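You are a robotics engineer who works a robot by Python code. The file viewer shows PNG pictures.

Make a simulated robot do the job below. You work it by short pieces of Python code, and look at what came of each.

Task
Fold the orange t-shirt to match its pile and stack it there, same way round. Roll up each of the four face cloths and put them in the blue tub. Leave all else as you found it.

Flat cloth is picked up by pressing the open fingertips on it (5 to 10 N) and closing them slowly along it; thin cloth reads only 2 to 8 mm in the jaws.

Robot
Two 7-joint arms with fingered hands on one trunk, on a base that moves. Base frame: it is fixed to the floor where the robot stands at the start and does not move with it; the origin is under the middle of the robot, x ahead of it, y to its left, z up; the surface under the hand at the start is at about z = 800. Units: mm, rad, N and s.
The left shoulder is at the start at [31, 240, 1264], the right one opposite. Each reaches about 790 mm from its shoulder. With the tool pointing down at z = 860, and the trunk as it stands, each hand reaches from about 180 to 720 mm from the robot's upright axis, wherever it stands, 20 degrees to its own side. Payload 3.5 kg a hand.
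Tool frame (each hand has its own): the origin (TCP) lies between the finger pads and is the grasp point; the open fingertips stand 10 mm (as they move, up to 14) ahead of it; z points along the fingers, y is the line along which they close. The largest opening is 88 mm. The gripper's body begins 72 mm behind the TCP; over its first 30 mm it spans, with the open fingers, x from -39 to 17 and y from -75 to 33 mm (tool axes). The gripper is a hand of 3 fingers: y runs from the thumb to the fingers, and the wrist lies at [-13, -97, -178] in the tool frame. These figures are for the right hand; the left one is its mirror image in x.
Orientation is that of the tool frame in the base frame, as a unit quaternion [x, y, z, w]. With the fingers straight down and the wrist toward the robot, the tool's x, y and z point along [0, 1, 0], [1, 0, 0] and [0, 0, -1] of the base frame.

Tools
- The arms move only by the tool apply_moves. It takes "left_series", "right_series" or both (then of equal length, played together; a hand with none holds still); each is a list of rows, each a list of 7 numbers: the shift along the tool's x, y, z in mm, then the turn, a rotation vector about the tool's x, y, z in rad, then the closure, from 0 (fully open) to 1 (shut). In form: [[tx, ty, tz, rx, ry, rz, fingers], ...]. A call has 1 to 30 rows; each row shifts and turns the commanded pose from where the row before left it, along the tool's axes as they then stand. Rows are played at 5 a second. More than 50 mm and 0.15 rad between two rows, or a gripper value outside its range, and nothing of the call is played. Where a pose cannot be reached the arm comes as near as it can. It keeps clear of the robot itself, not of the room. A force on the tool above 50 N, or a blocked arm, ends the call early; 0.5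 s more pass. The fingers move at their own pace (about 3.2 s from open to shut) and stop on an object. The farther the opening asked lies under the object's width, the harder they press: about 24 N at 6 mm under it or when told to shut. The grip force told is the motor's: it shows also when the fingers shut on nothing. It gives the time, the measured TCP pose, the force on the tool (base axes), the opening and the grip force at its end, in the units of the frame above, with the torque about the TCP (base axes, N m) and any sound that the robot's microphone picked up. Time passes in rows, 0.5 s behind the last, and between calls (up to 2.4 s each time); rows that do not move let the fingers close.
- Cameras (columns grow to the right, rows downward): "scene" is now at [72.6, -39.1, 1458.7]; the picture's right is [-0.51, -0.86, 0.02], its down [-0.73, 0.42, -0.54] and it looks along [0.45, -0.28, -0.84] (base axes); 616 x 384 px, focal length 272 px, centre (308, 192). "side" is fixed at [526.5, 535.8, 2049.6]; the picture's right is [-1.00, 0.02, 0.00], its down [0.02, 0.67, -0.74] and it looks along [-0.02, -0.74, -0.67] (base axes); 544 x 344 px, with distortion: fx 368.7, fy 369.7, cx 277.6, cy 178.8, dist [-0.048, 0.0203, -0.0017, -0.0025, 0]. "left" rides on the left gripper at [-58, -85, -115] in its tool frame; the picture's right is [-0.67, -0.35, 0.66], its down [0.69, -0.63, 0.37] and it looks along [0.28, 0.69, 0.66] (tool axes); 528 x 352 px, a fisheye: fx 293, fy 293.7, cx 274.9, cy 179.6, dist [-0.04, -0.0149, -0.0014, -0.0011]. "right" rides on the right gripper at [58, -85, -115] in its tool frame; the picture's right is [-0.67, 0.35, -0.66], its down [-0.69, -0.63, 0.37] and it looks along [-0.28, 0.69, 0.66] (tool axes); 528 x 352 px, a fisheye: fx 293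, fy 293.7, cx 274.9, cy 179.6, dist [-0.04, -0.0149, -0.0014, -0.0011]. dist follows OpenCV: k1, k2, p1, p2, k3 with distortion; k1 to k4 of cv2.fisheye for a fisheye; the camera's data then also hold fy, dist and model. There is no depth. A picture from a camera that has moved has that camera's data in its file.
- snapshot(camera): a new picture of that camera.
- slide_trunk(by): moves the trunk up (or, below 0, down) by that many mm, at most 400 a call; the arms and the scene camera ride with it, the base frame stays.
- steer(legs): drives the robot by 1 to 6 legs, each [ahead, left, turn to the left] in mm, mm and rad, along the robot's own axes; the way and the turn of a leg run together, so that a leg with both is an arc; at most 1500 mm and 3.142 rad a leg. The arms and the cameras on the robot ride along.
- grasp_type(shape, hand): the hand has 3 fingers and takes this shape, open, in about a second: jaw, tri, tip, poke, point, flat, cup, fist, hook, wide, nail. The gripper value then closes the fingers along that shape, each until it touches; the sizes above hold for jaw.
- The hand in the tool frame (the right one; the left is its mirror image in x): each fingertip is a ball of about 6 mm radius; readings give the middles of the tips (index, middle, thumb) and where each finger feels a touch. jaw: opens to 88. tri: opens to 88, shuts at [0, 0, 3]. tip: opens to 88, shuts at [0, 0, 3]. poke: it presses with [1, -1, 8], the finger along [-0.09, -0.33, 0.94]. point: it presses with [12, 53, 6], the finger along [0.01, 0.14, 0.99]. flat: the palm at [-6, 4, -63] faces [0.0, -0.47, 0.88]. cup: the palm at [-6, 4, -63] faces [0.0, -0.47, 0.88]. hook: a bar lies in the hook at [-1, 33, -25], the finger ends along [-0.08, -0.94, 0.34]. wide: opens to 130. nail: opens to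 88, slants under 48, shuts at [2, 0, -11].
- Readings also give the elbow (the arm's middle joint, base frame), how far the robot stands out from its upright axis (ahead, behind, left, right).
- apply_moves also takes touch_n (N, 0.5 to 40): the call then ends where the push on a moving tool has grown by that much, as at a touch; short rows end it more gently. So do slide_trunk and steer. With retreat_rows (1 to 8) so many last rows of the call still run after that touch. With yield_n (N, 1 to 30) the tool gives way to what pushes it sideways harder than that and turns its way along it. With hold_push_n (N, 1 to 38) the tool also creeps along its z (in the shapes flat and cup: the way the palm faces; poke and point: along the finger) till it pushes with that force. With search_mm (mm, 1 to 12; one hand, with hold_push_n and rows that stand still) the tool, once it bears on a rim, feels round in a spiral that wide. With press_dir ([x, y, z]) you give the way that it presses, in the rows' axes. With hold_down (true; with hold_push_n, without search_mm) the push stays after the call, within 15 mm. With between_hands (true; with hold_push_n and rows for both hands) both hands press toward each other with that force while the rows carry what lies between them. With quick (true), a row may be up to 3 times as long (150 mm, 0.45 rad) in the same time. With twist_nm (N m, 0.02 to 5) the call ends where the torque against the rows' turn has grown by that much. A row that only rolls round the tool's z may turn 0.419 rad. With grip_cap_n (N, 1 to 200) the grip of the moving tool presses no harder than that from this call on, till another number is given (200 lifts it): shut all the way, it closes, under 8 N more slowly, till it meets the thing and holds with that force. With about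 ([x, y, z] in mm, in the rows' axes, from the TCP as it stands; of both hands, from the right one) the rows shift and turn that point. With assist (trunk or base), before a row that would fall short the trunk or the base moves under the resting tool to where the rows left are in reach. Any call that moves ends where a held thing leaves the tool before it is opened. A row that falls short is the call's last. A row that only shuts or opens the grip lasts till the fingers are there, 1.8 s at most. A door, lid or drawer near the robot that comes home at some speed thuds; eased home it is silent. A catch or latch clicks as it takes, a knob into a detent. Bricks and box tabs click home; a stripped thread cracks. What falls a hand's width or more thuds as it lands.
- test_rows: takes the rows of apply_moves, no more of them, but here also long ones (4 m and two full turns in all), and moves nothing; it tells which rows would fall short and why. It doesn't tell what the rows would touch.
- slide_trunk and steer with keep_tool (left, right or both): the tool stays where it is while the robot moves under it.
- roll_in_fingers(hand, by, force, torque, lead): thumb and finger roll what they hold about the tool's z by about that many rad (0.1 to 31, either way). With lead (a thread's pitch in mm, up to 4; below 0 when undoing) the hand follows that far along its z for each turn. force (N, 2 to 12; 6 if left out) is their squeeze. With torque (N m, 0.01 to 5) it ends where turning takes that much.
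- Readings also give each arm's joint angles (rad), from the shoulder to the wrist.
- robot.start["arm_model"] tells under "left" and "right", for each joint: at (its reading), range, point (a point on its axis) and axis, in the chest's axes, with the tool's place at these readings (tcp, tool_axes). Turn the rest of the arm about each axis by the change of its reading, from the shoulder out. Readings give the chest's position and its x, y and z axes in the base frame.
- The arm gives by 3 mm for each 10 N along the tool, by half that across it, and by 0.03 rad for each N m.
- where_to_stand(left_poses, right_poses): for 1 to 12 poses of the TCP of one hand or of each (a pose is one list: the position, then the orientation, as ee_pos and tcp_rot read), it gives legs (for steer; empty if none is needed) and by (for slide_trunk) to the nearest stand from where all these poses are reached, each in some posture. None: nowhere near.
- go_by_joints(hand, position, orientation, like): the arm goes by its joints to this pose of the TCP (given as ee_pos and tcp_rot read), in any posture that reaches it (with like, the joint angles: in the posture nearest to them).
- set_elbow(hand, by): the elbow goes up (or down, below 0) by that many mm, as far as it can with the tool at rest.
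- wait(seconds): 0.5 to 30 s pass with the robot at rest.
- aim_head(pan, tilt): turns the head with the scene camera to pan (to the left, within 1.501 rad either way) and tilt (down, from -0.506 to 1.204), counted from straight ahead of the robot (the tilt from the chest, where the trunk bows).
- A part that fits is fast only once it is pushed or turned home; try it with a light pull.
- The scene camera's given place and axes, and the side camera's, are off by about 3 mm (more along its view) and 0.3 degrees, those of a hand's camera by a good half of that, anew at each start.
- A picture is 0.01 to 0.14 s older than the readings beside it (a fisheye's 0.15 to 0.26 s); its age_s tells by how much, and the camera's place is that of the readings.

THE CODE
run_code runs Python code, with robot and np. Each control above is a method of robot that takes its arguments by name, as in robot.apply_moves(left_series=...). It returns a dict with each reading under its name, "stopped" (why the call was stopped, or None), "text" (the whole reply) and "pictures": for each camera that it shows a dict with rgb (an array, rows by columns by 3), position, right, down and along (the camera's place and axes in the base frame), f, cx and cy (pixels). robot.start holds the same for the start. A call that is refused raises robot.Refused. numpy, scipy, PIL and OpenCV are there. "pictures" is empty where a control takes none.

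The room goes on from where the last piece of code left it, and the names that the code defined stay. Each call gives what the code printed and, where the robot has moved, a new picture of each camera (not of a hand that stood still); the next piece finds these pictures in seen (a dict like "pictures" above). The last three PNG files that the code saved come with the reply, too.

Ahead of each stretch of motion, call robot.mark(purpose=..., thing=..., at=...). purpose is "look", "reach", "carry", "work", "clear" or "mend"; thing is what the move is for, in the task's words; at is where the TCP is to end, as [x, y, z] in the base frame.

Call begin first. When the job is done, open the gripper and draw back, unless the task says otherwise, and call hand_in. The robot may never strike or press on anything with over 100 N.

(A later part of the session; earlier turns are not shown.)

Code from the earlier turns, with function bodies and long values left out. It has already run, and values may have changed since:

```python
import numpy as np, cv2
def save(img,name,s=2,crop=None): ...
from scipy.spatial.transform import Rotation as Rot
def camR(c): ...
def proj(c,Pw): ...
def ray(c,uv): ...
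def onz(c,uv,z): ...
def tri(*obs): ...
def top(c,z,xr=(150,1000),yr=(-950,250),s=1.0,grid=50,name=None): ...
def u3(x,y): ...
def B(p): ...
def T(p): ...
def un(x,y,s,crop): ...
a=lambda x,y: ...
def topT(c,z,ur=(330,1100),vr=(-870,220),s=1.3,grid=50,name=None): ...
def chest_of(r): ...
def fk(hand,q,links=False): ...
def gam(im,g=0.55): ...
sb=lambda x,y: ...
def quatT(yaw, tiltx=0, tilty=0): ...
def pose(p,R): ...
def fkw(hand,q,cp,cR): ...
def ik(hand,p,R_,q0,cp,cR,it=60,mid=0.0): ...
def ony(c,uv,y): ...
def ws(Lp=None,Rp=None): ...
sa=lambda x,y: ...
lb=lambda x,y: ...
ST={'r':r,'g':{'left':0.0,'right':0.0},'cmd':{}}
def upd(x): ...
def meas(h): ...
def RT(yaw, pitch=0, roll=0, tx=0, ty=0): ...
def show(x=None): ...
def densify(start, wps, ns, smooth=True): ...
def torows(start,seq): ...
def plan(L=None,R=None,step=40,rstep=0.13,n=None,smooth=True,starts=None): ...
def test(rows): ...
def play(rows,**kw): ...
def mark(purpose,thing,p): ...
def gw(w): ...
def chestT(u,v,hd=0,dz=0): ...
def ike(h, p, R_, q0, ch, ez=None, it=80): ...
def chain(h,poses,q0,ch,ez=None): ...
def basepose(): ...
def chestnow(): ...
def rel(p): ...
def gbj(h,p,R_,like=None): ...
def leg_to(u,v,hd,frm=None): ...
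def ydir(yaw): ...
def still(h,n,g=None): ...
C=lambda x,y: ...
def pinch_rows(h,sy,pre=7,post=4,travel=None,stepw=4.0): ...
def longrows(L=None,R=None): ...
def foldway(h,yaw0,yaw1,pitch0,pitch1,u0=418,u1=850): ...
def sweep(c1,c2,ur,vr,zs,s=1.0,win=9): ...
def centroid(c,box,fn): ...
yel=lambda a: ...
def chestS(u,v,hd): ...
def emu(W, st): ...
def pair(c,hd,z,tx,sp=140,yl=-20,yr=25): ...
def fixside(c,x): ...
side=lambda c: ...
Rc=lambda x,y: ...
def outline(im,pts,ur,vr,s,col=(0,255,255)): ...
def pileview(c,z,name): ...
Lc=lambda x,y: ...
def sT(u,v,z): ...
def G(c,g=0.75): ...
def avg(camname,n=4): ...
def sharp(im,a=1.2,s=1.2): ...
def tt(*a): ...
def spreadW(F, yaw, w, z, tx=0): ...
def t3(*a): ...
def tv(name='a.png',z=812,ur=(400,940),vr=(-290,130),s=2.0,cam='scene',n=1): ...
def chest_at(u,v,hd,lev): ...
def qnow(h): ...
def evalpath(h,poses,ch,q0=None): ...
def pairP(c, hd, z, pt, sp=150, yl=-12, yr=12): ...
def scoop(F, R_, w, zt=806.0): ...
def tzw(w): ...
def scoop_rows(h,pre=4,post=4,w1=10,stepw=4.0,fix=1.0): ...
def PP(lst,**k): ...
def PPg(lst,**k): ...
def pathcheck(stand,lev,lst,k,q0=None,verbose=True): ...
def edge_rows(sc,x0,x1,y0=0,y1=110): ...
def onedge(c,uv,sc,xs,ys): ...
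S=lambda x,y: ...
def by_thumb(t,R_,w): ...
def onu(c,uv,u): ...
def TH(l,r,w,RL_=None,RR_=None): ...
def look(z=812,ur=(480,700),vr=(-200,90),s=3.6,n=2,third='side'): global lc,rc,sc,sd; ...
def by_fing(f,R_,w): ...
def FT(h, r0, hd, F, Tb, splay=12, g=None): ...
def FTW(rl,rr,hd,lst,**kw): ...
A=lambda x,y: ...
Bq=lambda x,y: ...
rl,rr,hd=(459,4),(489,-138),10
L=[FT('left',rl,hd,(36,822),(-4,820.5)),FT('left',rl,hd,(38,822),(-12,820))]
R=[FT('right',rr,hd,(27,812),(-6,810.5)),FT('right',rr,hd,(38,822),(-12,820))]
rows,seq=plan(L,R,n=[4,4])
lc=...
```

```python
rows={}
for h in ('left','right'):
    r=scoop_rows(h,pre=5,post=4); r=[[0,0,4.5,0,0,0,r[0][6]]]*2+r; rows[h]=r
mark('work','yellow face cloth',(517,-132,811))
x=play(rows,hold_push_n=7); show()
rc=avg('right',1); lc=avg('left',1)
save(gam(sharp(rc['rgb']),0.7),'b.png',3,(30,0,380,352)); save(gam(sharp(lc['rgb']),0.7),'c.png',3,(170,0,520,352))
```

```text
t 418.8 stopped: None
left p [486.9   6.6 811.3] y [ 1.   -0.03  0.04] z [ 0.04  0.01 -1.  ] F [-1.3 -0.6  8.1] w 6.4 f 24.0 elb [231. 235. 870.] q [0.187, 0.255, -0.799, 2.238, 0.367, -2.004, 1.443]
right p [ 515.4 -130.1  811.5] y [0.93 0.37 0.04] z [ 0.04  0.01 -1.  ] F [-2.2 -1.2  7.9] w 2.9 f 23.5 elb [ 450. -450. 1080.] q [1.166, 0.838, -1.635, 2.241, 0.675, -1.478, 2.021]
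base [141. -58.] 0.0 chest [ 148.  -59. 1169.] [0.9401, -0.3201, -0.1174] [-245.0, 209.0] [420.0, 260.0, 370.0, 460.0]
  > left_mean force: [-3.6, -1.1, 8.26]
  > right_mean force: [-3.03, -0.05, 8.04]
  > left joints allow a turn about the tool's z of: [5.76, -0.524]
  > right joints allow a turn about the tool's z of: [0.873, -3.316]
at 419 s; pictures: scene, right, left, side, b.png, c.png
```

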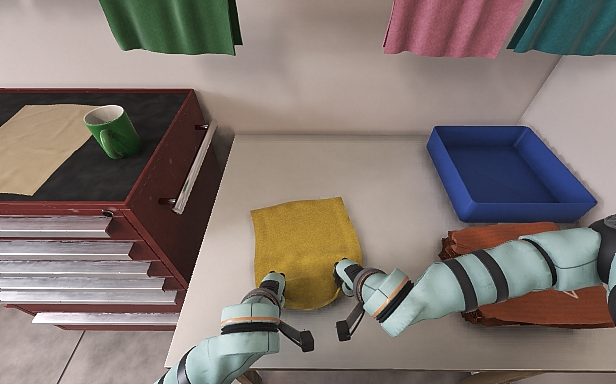

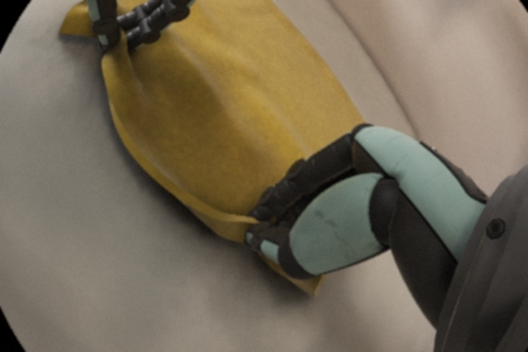

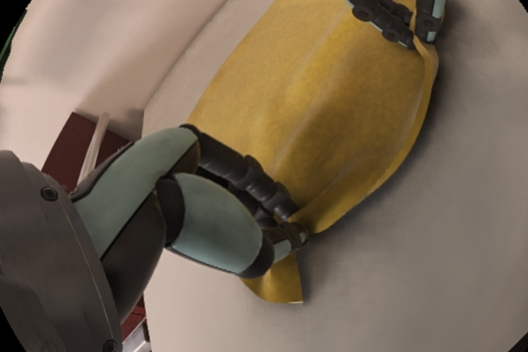

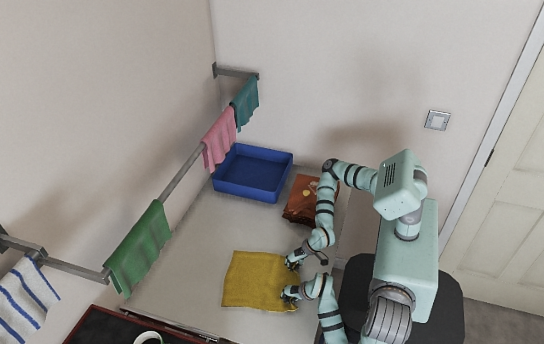

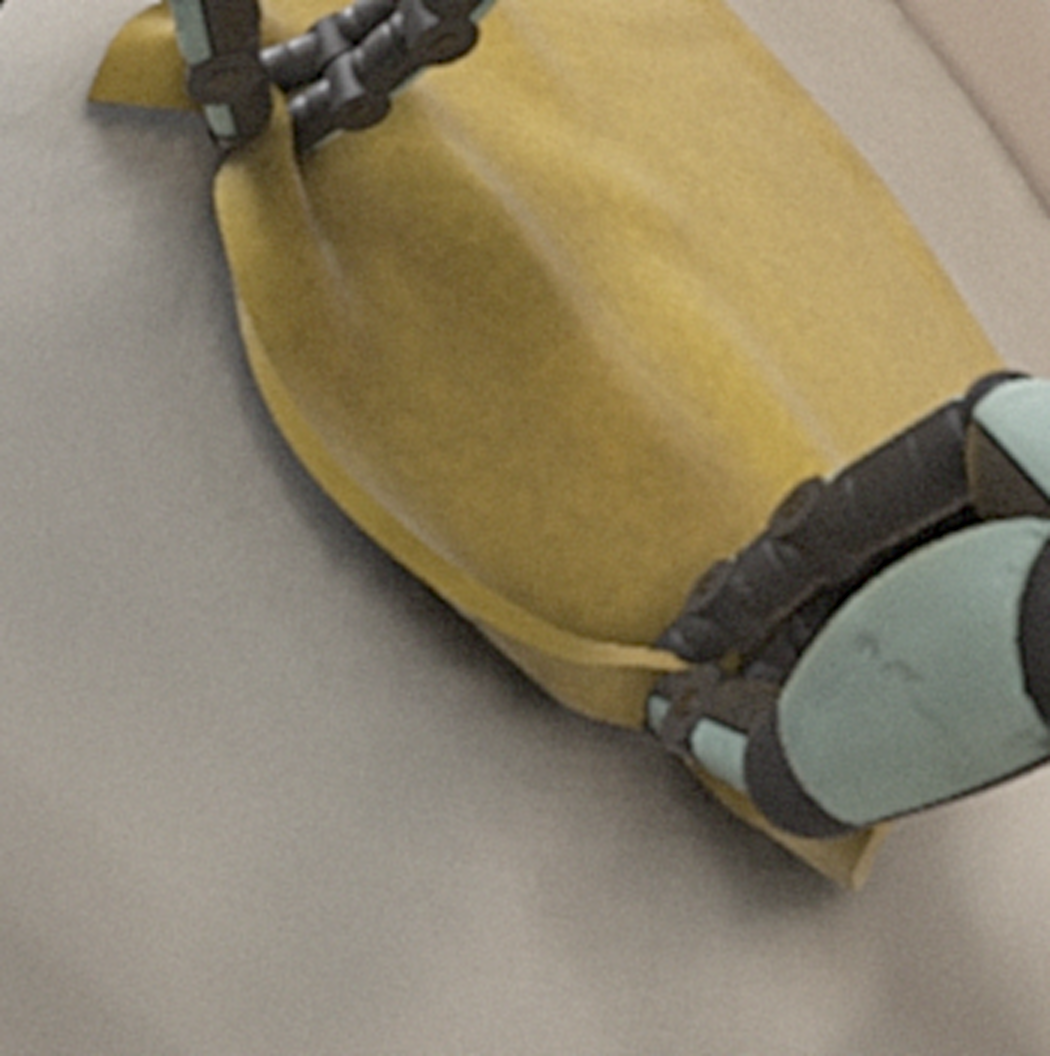

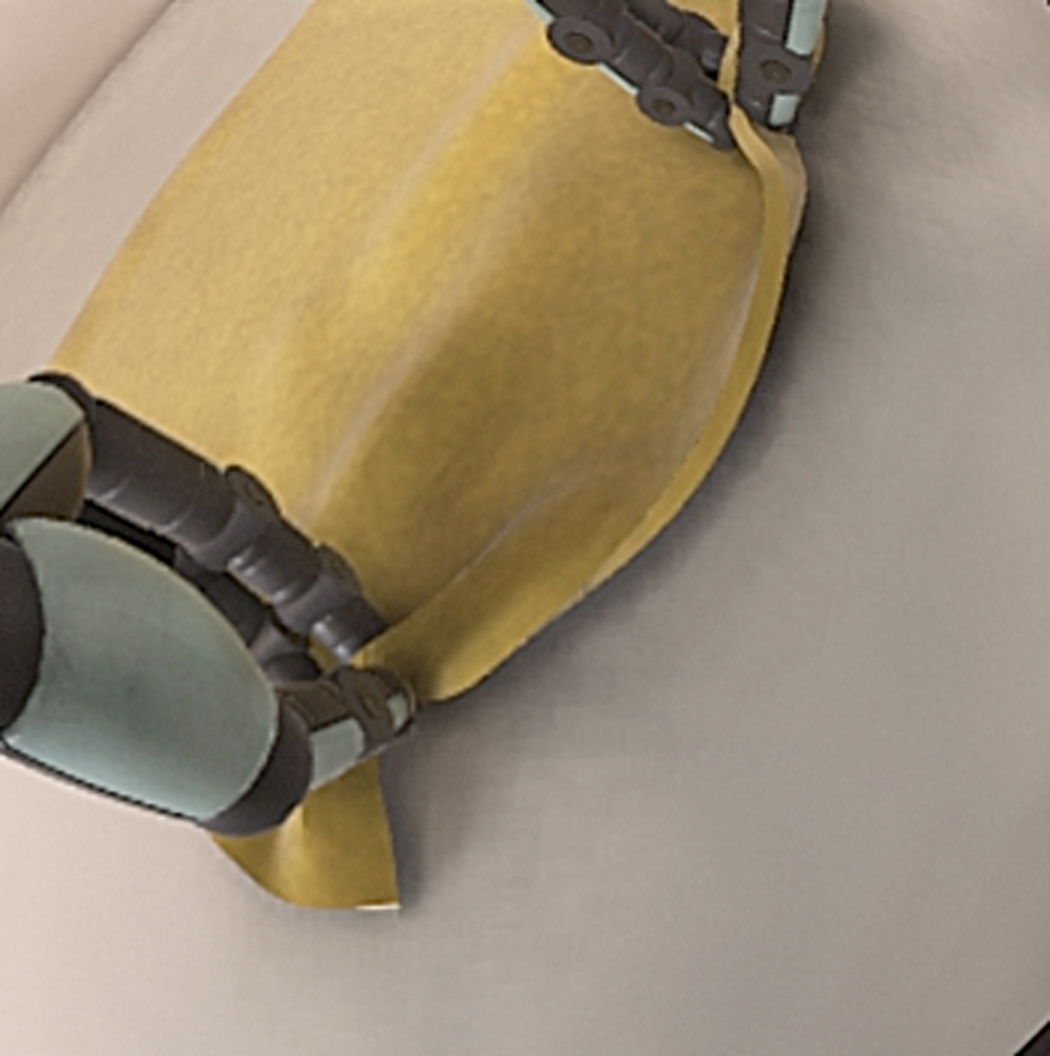

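```python
pl,Rl_=meas('left'); pr,Rr_=meas('right'); c0=(pl+pr)[:2]/2; print(c0,np.linalg.norm(pl-pr))
k=dict(sp=147,yl=-12,yr=12)
L,R=PPg([(c0+[4,0],10,835,0,1),(c0+[30,3],6,885,-12,1)],**k)
rows,seq=plan(L,R,n=[3,4])
if test(rows):
    x=play(rows); show()
    rc=avg('right',1); lc=avg('left',1)
    save(gam(sharp(rc['rgb']),0.7),'b.png',3,(30,0,380,352)); save(gam(sharp(lc['rgb']),0.7),'c.png',3,(170,0,520,352))
```

```text
[501.14948916 -61.76515612] 139.626573402057
7 rows; ['every row is in reach']
t 420.8 stopped: None
left p [524.1  13.6 882.1] y [ 0.97 -0.12 -0.21] z [-0.21 -0.02 -0.98] F [-0.2 -1.9 -0.6] w 4.6 f 24.5 elb [301. 176. 884.] q [0.412, 0.054, -0.433, 2.196, 1.159, -2.679, 1.607]
right p [ 538.5 -132.6  882.8] y [ 0.93  0.31 -0.2 ] z [-0.21 -0.02 -0.98] F [-1.9  1.6 -0.5] w 0.0 f 24.0 elb [ 470. -445. 1160.] q [1.431, 0.911, -1.532, 2.192, 1.278, -1.396, 1.859]
base [141. -58.] 0.0 chest [ 150.  -59. 1169.] [0.9399, -0.3201, -0.1188] [-245.0, 209.0] [450.0, 260.0, 300.0, 460.0]
  > left joints allow a turn about the tool's z of: [2.793, -0.175]
  > right joints allow a turn about the tool's z of: [0.873, -2.443]
at 421 s; pictures: scene, right, left, side, b.png, c.png
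```

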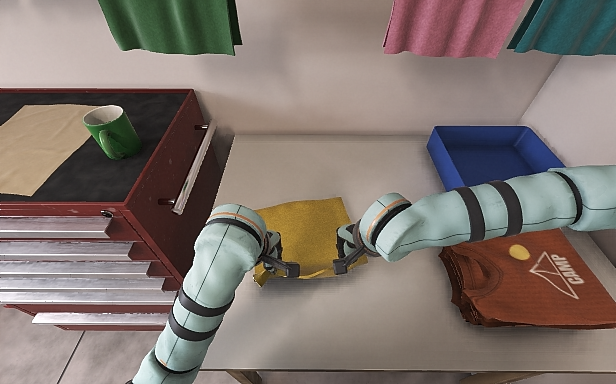

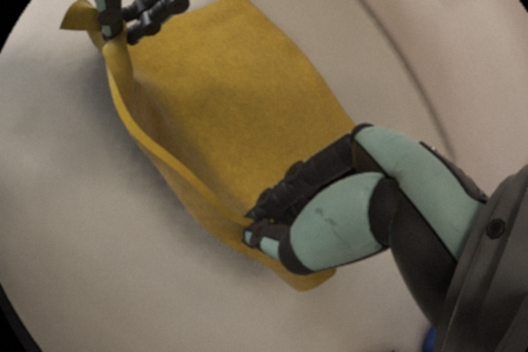

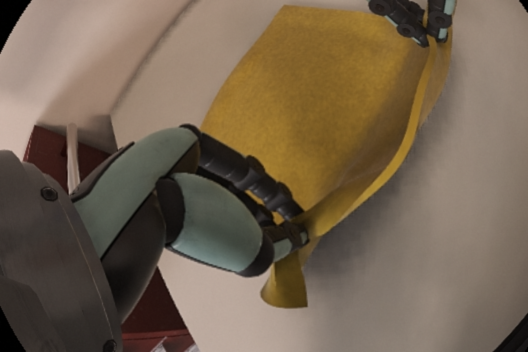

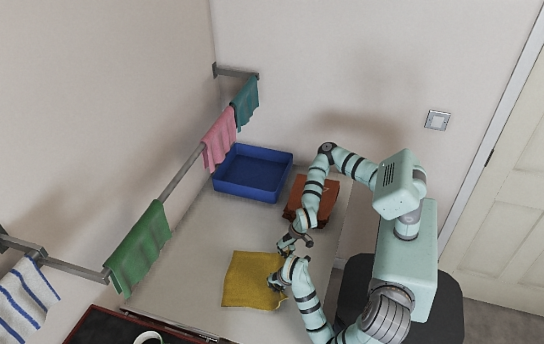

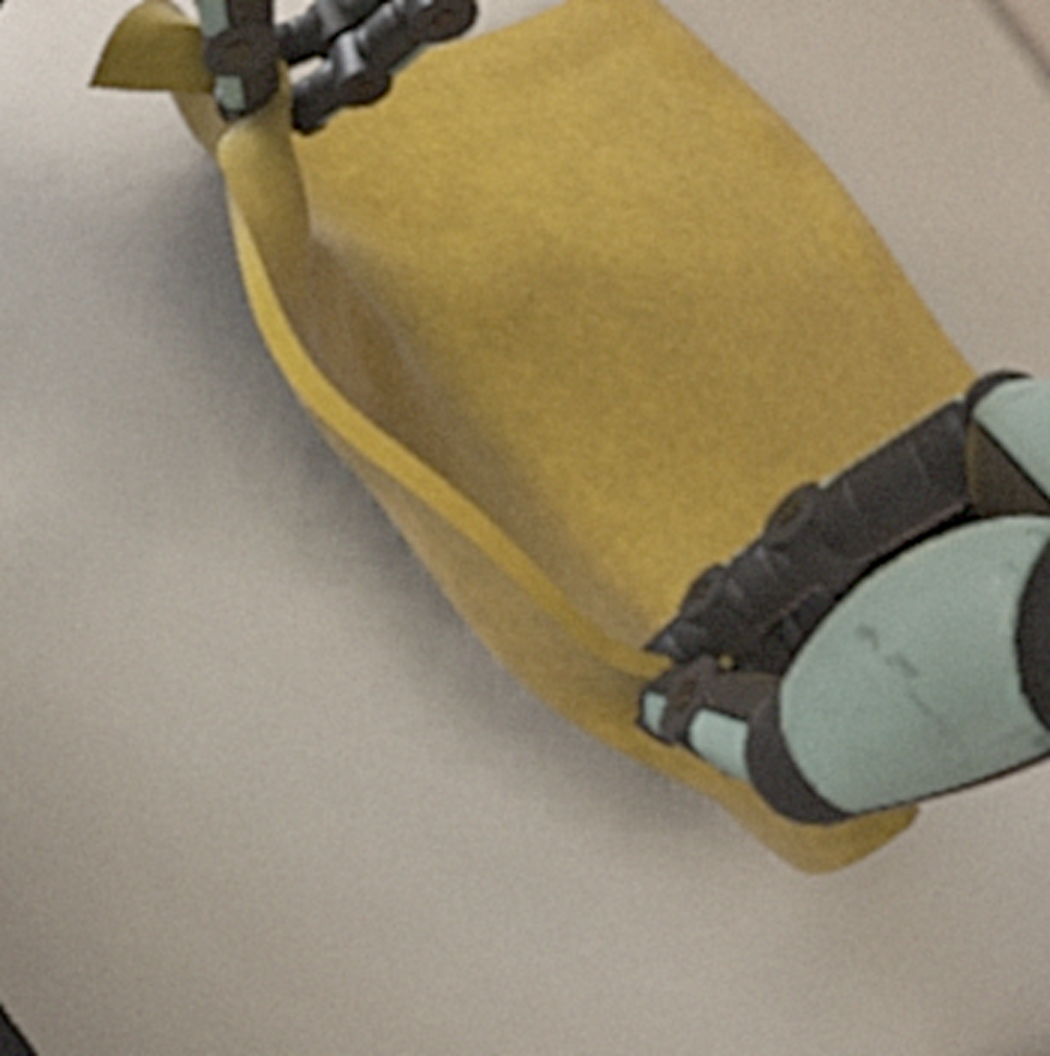

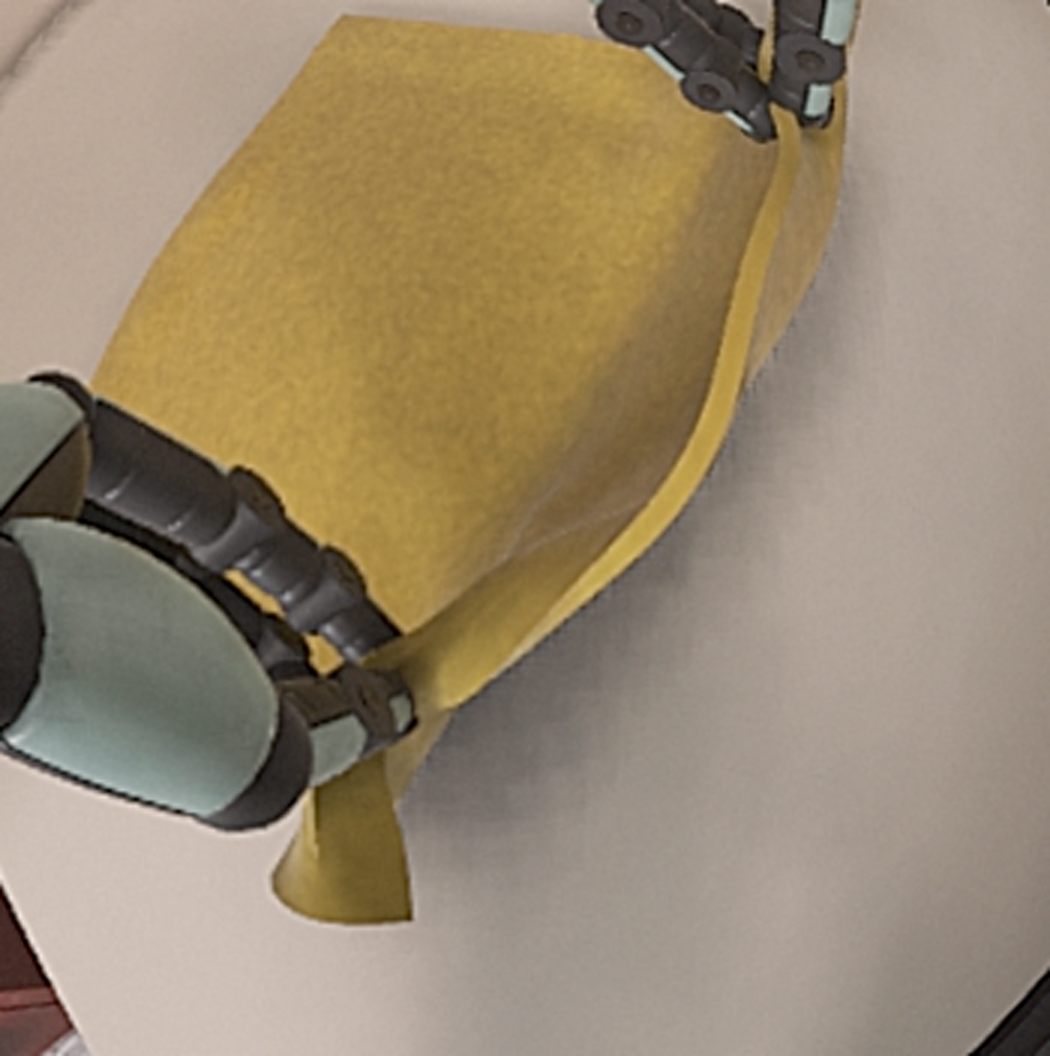

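```python
x=upd(robot.set_elbow(hand='left',by=110))
def HP(h,u,v,z,hd,pt,g,splay=12):
    sg=-1 if h=='left' else 1
    return (np.array([u,v,z],float),Rot.from_euler('z',hd,degrees=True).as_matrix()@RT(sg*splay,pt),g)
L=[HP('left',512,10,850,8,-32,1),HP('left',503,8,826,9,-45,1)]
R=[HP('right',540,-134,850,8,-32,1),HP('right',541,-134,826,9,-45,1)]
rows,seq=plan(L,R,n=[3,3])
if test(rows):
    x=play(rows); show()
    rc=avg('right',1); lc=avg('left',1); sc=tv('a.png',z=812,ur=(440,800),vr=(-220,110),s=3)
    save(gam(sharp(rc['rgb']),0.7),'b.png',3,(30,0,380,352)); save(gam(sharp(lc['rgb']),0.7),'c.png',3,(170,0,520,352))
```

```text
6 rows; ['every row is in reach']
t 423.7 stopped: None
left p [503.7   7.6 825.6] y [ 0.72 -0.1  -0.69] z [-0.7  -0.12 -0.71] F [-0.4 -1.2  1.7] w 0.9 f 24.4 elb [411. 297. 986.] q [0.831, 0.585, -0.88, 1.82, 1.791, -2.039, 1.833]
right p [ 541.4 -134.   825.7] y [ 0.65  0.32 -0.69] z [-0.7  -0.11 -0.7 ] F [-3.4  1.2 -0.8] w 0.0 f 24.0 elb [ 488. -398. 1126.] q [1.393, 0.716, -1.553, 1.621, 2.0, -1.382, 1.229]
base [141. -58.] 0.0 chest [ 152.  -58. 1169.] [0.9397, -0.3201, -0.12] [-245.0, 209.0] [520.0, 260.0, 420.0, 410.0]
  > left joints allow a turn about the tool's z of: [2.094, -1.396]
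  > right joints allow a turn about the tool's z of: [1.571, -1.571]
at 424 s; pictures: scene, right, left, side, a.png, b.png, c.png
```

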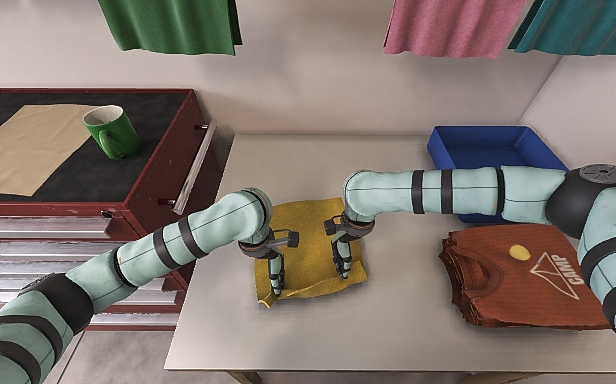

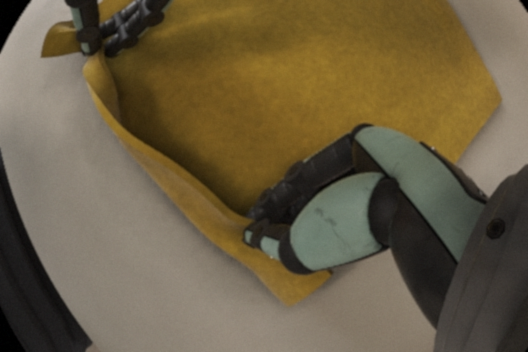

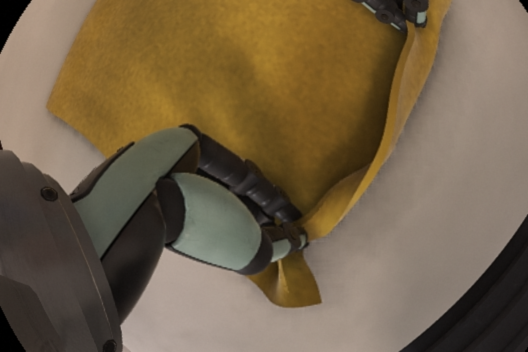

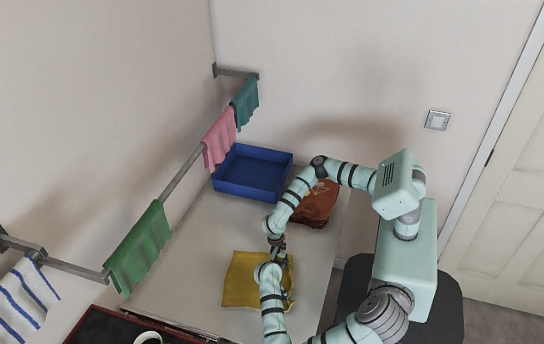

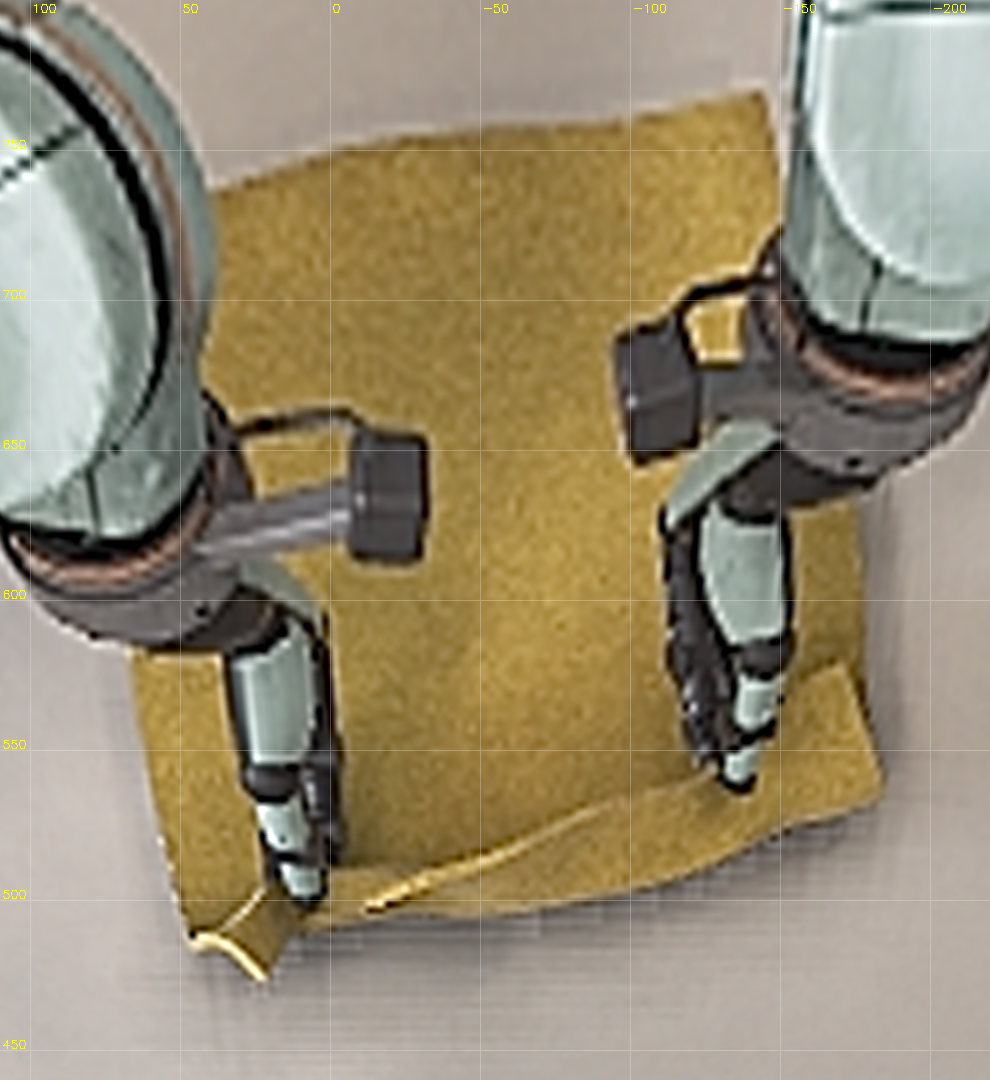

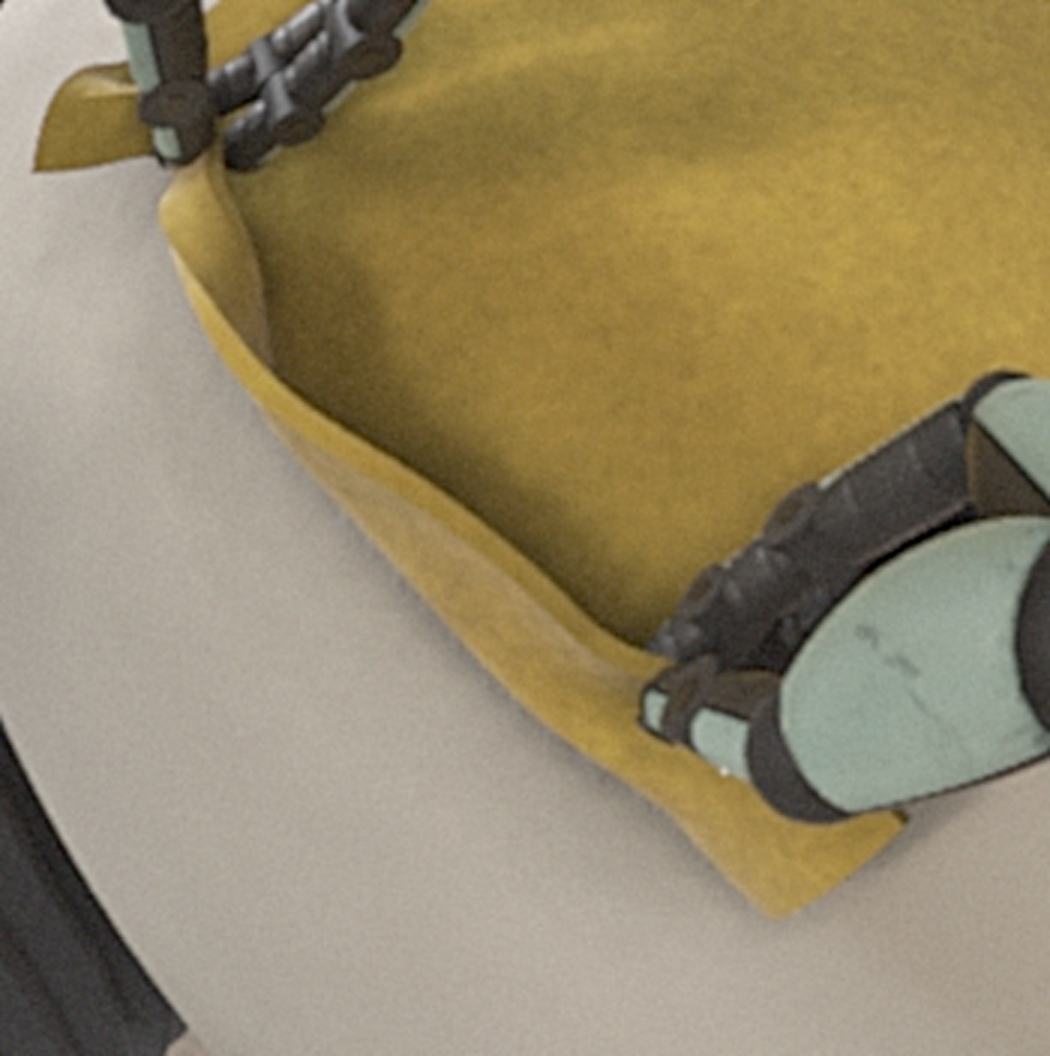

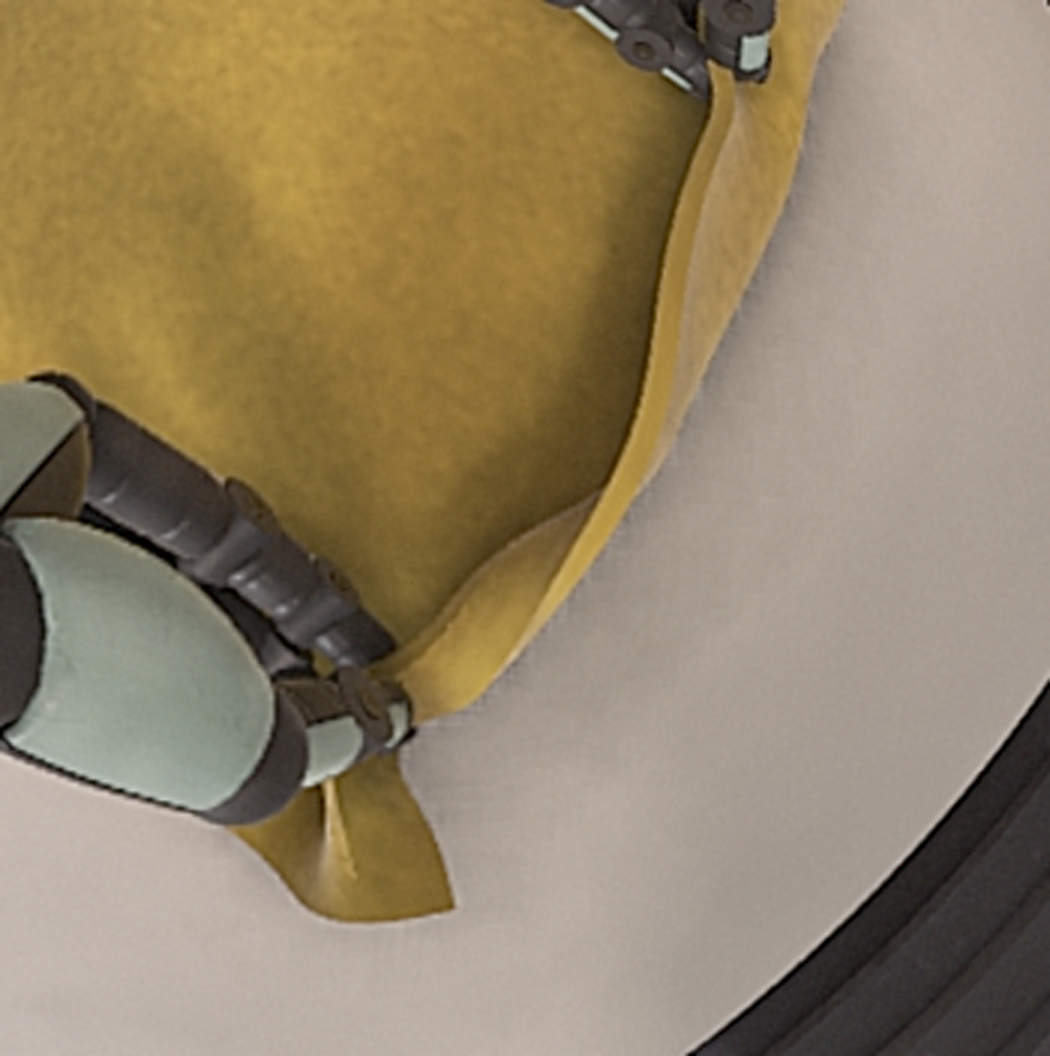

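```python
L=[HP('left',522,14,834,9,-45,1),HP('left',538,18,829,9,-45,1)]
R=[HP('right',548,-133,829,9,-45,1),HP('right',554,-132,827,9,-45,1)]
rows,seq=plan(L,R,n=[2,3])
ok=test(rows)
if ok:
    x=play(rows)
    L=[HP('left',541,20,834,9,-38,gw(16)),HP('left',570,26,833,9,-25,gw(20)),HP('left',572,27,860,9,-15,gw(24))]
    rows,seq=plan(L=L,n=[3,4,2]); test(rows)
    x=play(rows); show()
    rc=avg('right',1); lc=avg('left',1); sc=tv('a.png',z=812,ur=(440,800),vr=(-220,110),s=3)
    save(gam(sharp(rc['rgb']),0.7),'b.png',3,(30,0,380,352)); save(gam(sharp(lc['rgb']),0.7),'c.png',3,(170,0,520,352))
```

```text
5 rows; ['every row is in reach']
9 rows; ['every row is in reach']
t 427.4 stopped: None
left p [572.5  27.2 860.4] y [ 0.96 -0.06 -0.26] z [-0.26 -0.04 -0.96] F [-0.3 -1.9 -2.3] w 21.5 f 0.0 elb [409. 308. 990.] q [0.822, 0.621, -0.829, 2.011, 1.333, -2.04, 1.813]
right p [ 553.6 -131.8  827.4] y [ 0.65  0.32 -0.69] z [-0.7  -0.11 -0.71] F [-2.7 -0.8 -0.4] w 0.0 f 23.7 elb [ 491. -392. 1126.] q [1.4, 0.695, -1.543, 1.566, 2.023, -1.398, 1.197]
base [141. -58.] 0.0 chest [ 151.  -58. 1169.] [0.9398, -0.3201, -0.1198] [-245.0, 209.0] [530.0, 260.0, 440.0, 410.0]
  > left joints allow a turn about the tool's z of: [2.618, -0.698]
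at 427 s; pictures: scene, right, left, side, a.png, b.png, c.png
```

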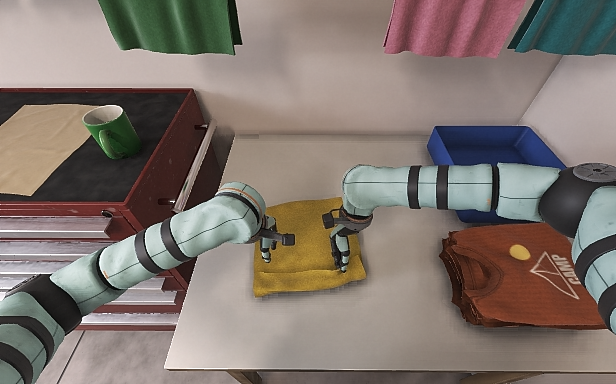

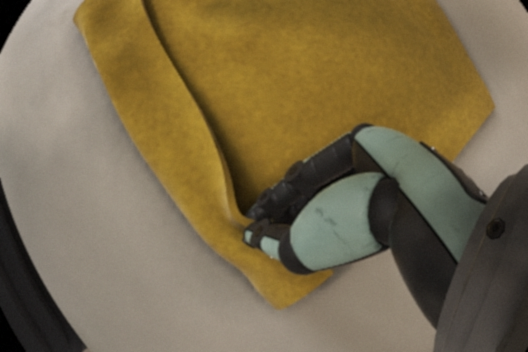

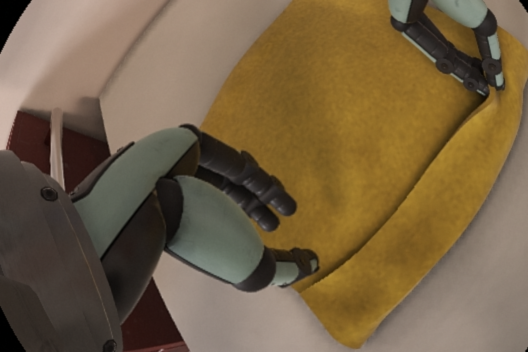

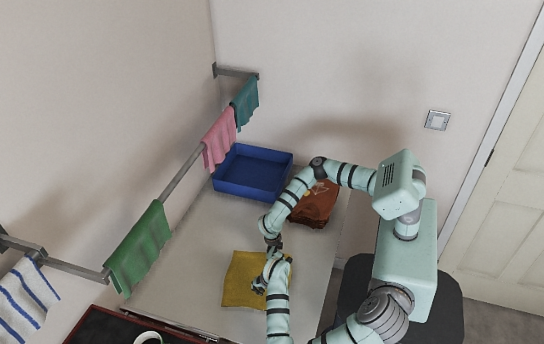

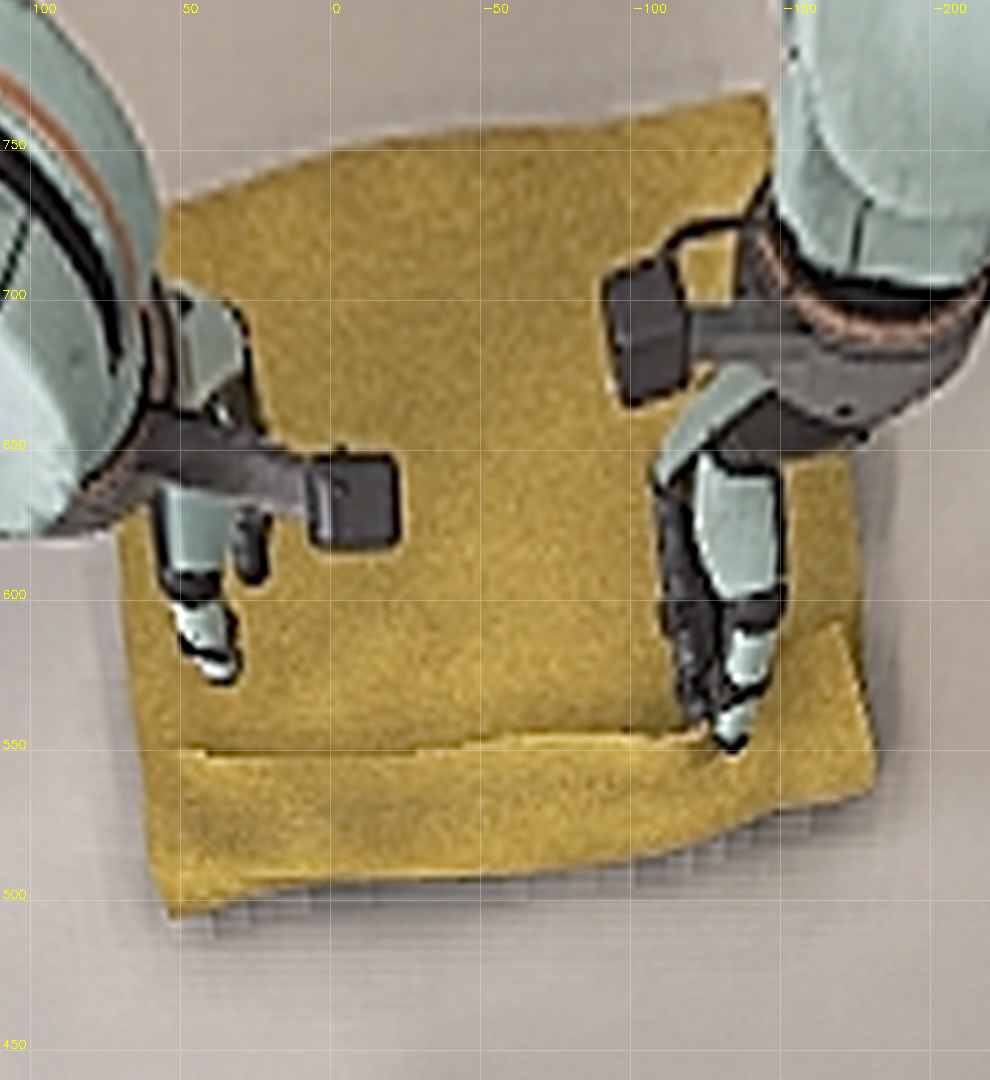

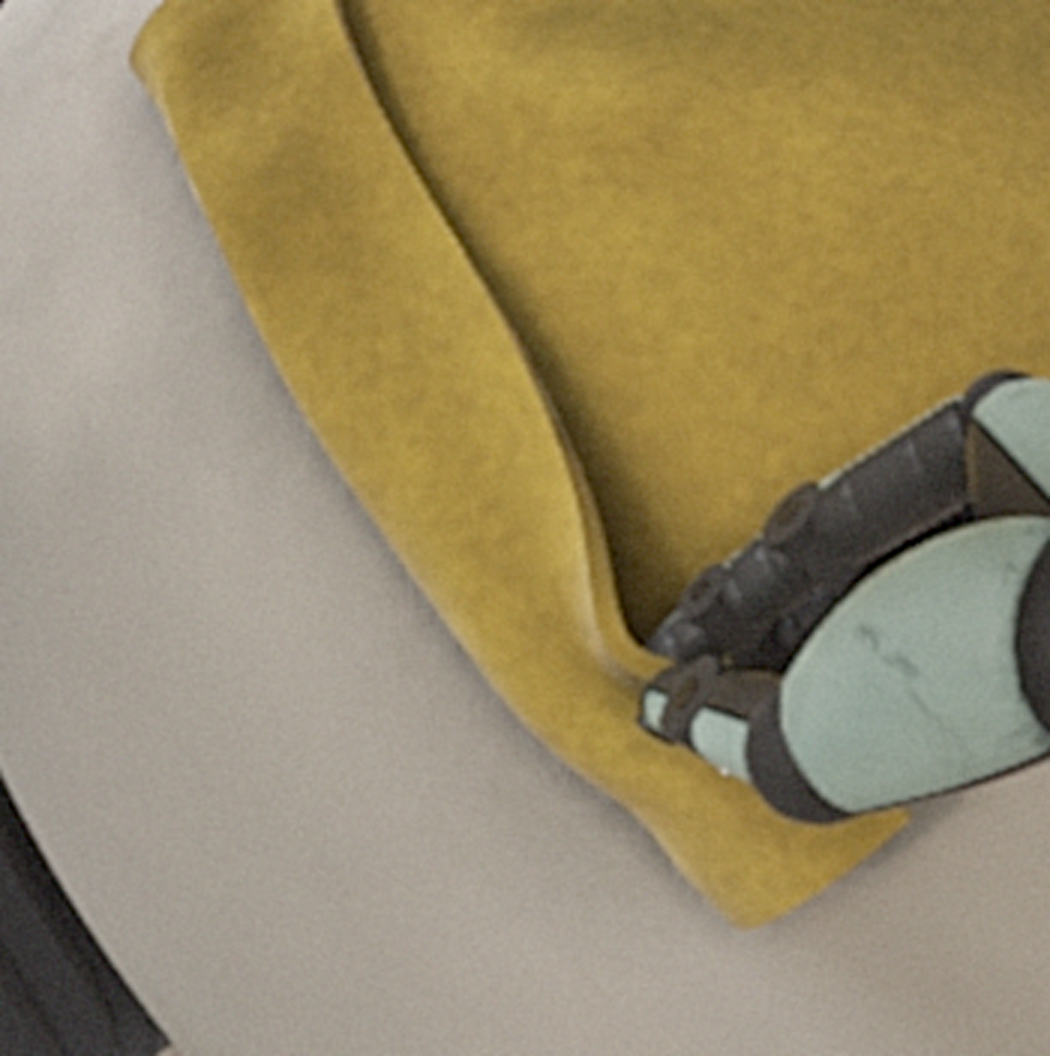

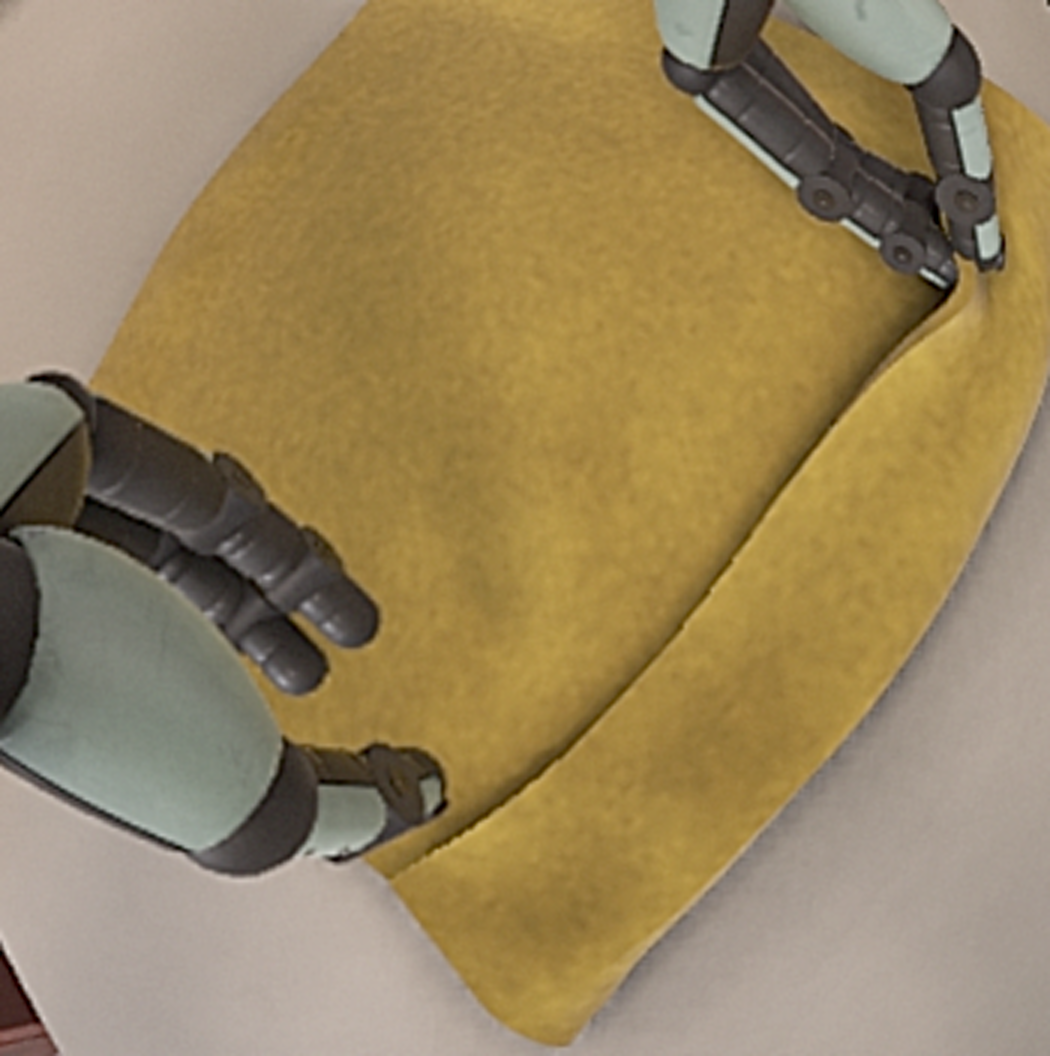

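```python
Ra=RT(0,-12); Rb=RT(0,-7)
f0=np.array([538,22,815.])+Ra[:,1]*36
L=[by_fing(f0+[0,0,22],Ra,24),by_fing(f0,Ra,24),by_fing(f0,Rb,54)]
pr,Rr_=meas('right')
R=[(pr,Rr_,1),(pr,Rr_,1),(pr+[-17,-3,-1],Rr_,1)]
rows,seq=plan(L,R,n=[2,3,8],smooth=False)
if test(rows):
    x=play(rows); show()
    rc=avg('right',1); lc=avg('left',1); sc=tv('a.png',z=812,ur=(440,800),vr=(-220,110),s=3)
    save(gam(sharp(rc['rgb']),0.7),'b.png',3,(30,0,380,352)); save(gam(sharp(lc['rgb']),0.7),'c.png',3,(170,0,520,352))
```

```text
13 rows; ['every row is in reach']
t 430.5 stopped: None
left p [541.2  21.6 816.1] y [ 0.99 -0.   -0.12] z [-0.12  0.   -0.99] F [ 0.4 -0.8  4.2] w 58.6 f 10.0 elb [378. 305. 958.] q [0.702, 0.585, -0.981, 2.098, 0.993, -2.042, 1.939]
right p [ 536.9 -134.9  826.7] y [ 0.65  0.32 -0.69] z [-0.7  -0.11 -0.71] F [-0.6 -1.5 -0.6] w 0.0 f 24.1 elb [ 488. -400. 1127.] q [1.393, 0.724, -1.555, 1.644, 1.991, -1.379, 1.243]
base [141. -58.] 0.0 chest [ 150.  -58. 1169.] [0.9399, -0.3201, -0.1192] [-245.0, 209.0] [510.0, 260.0, 430.0, 410.0]
  > left joints allow a turn about the tool's z of: [4.189, -0.698]
  > right joints allow a turn about the tool's z of: [1.571, -1.571]
at 431 s; pictures: scene, right, left, side, a.png, b.png, c.png
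```

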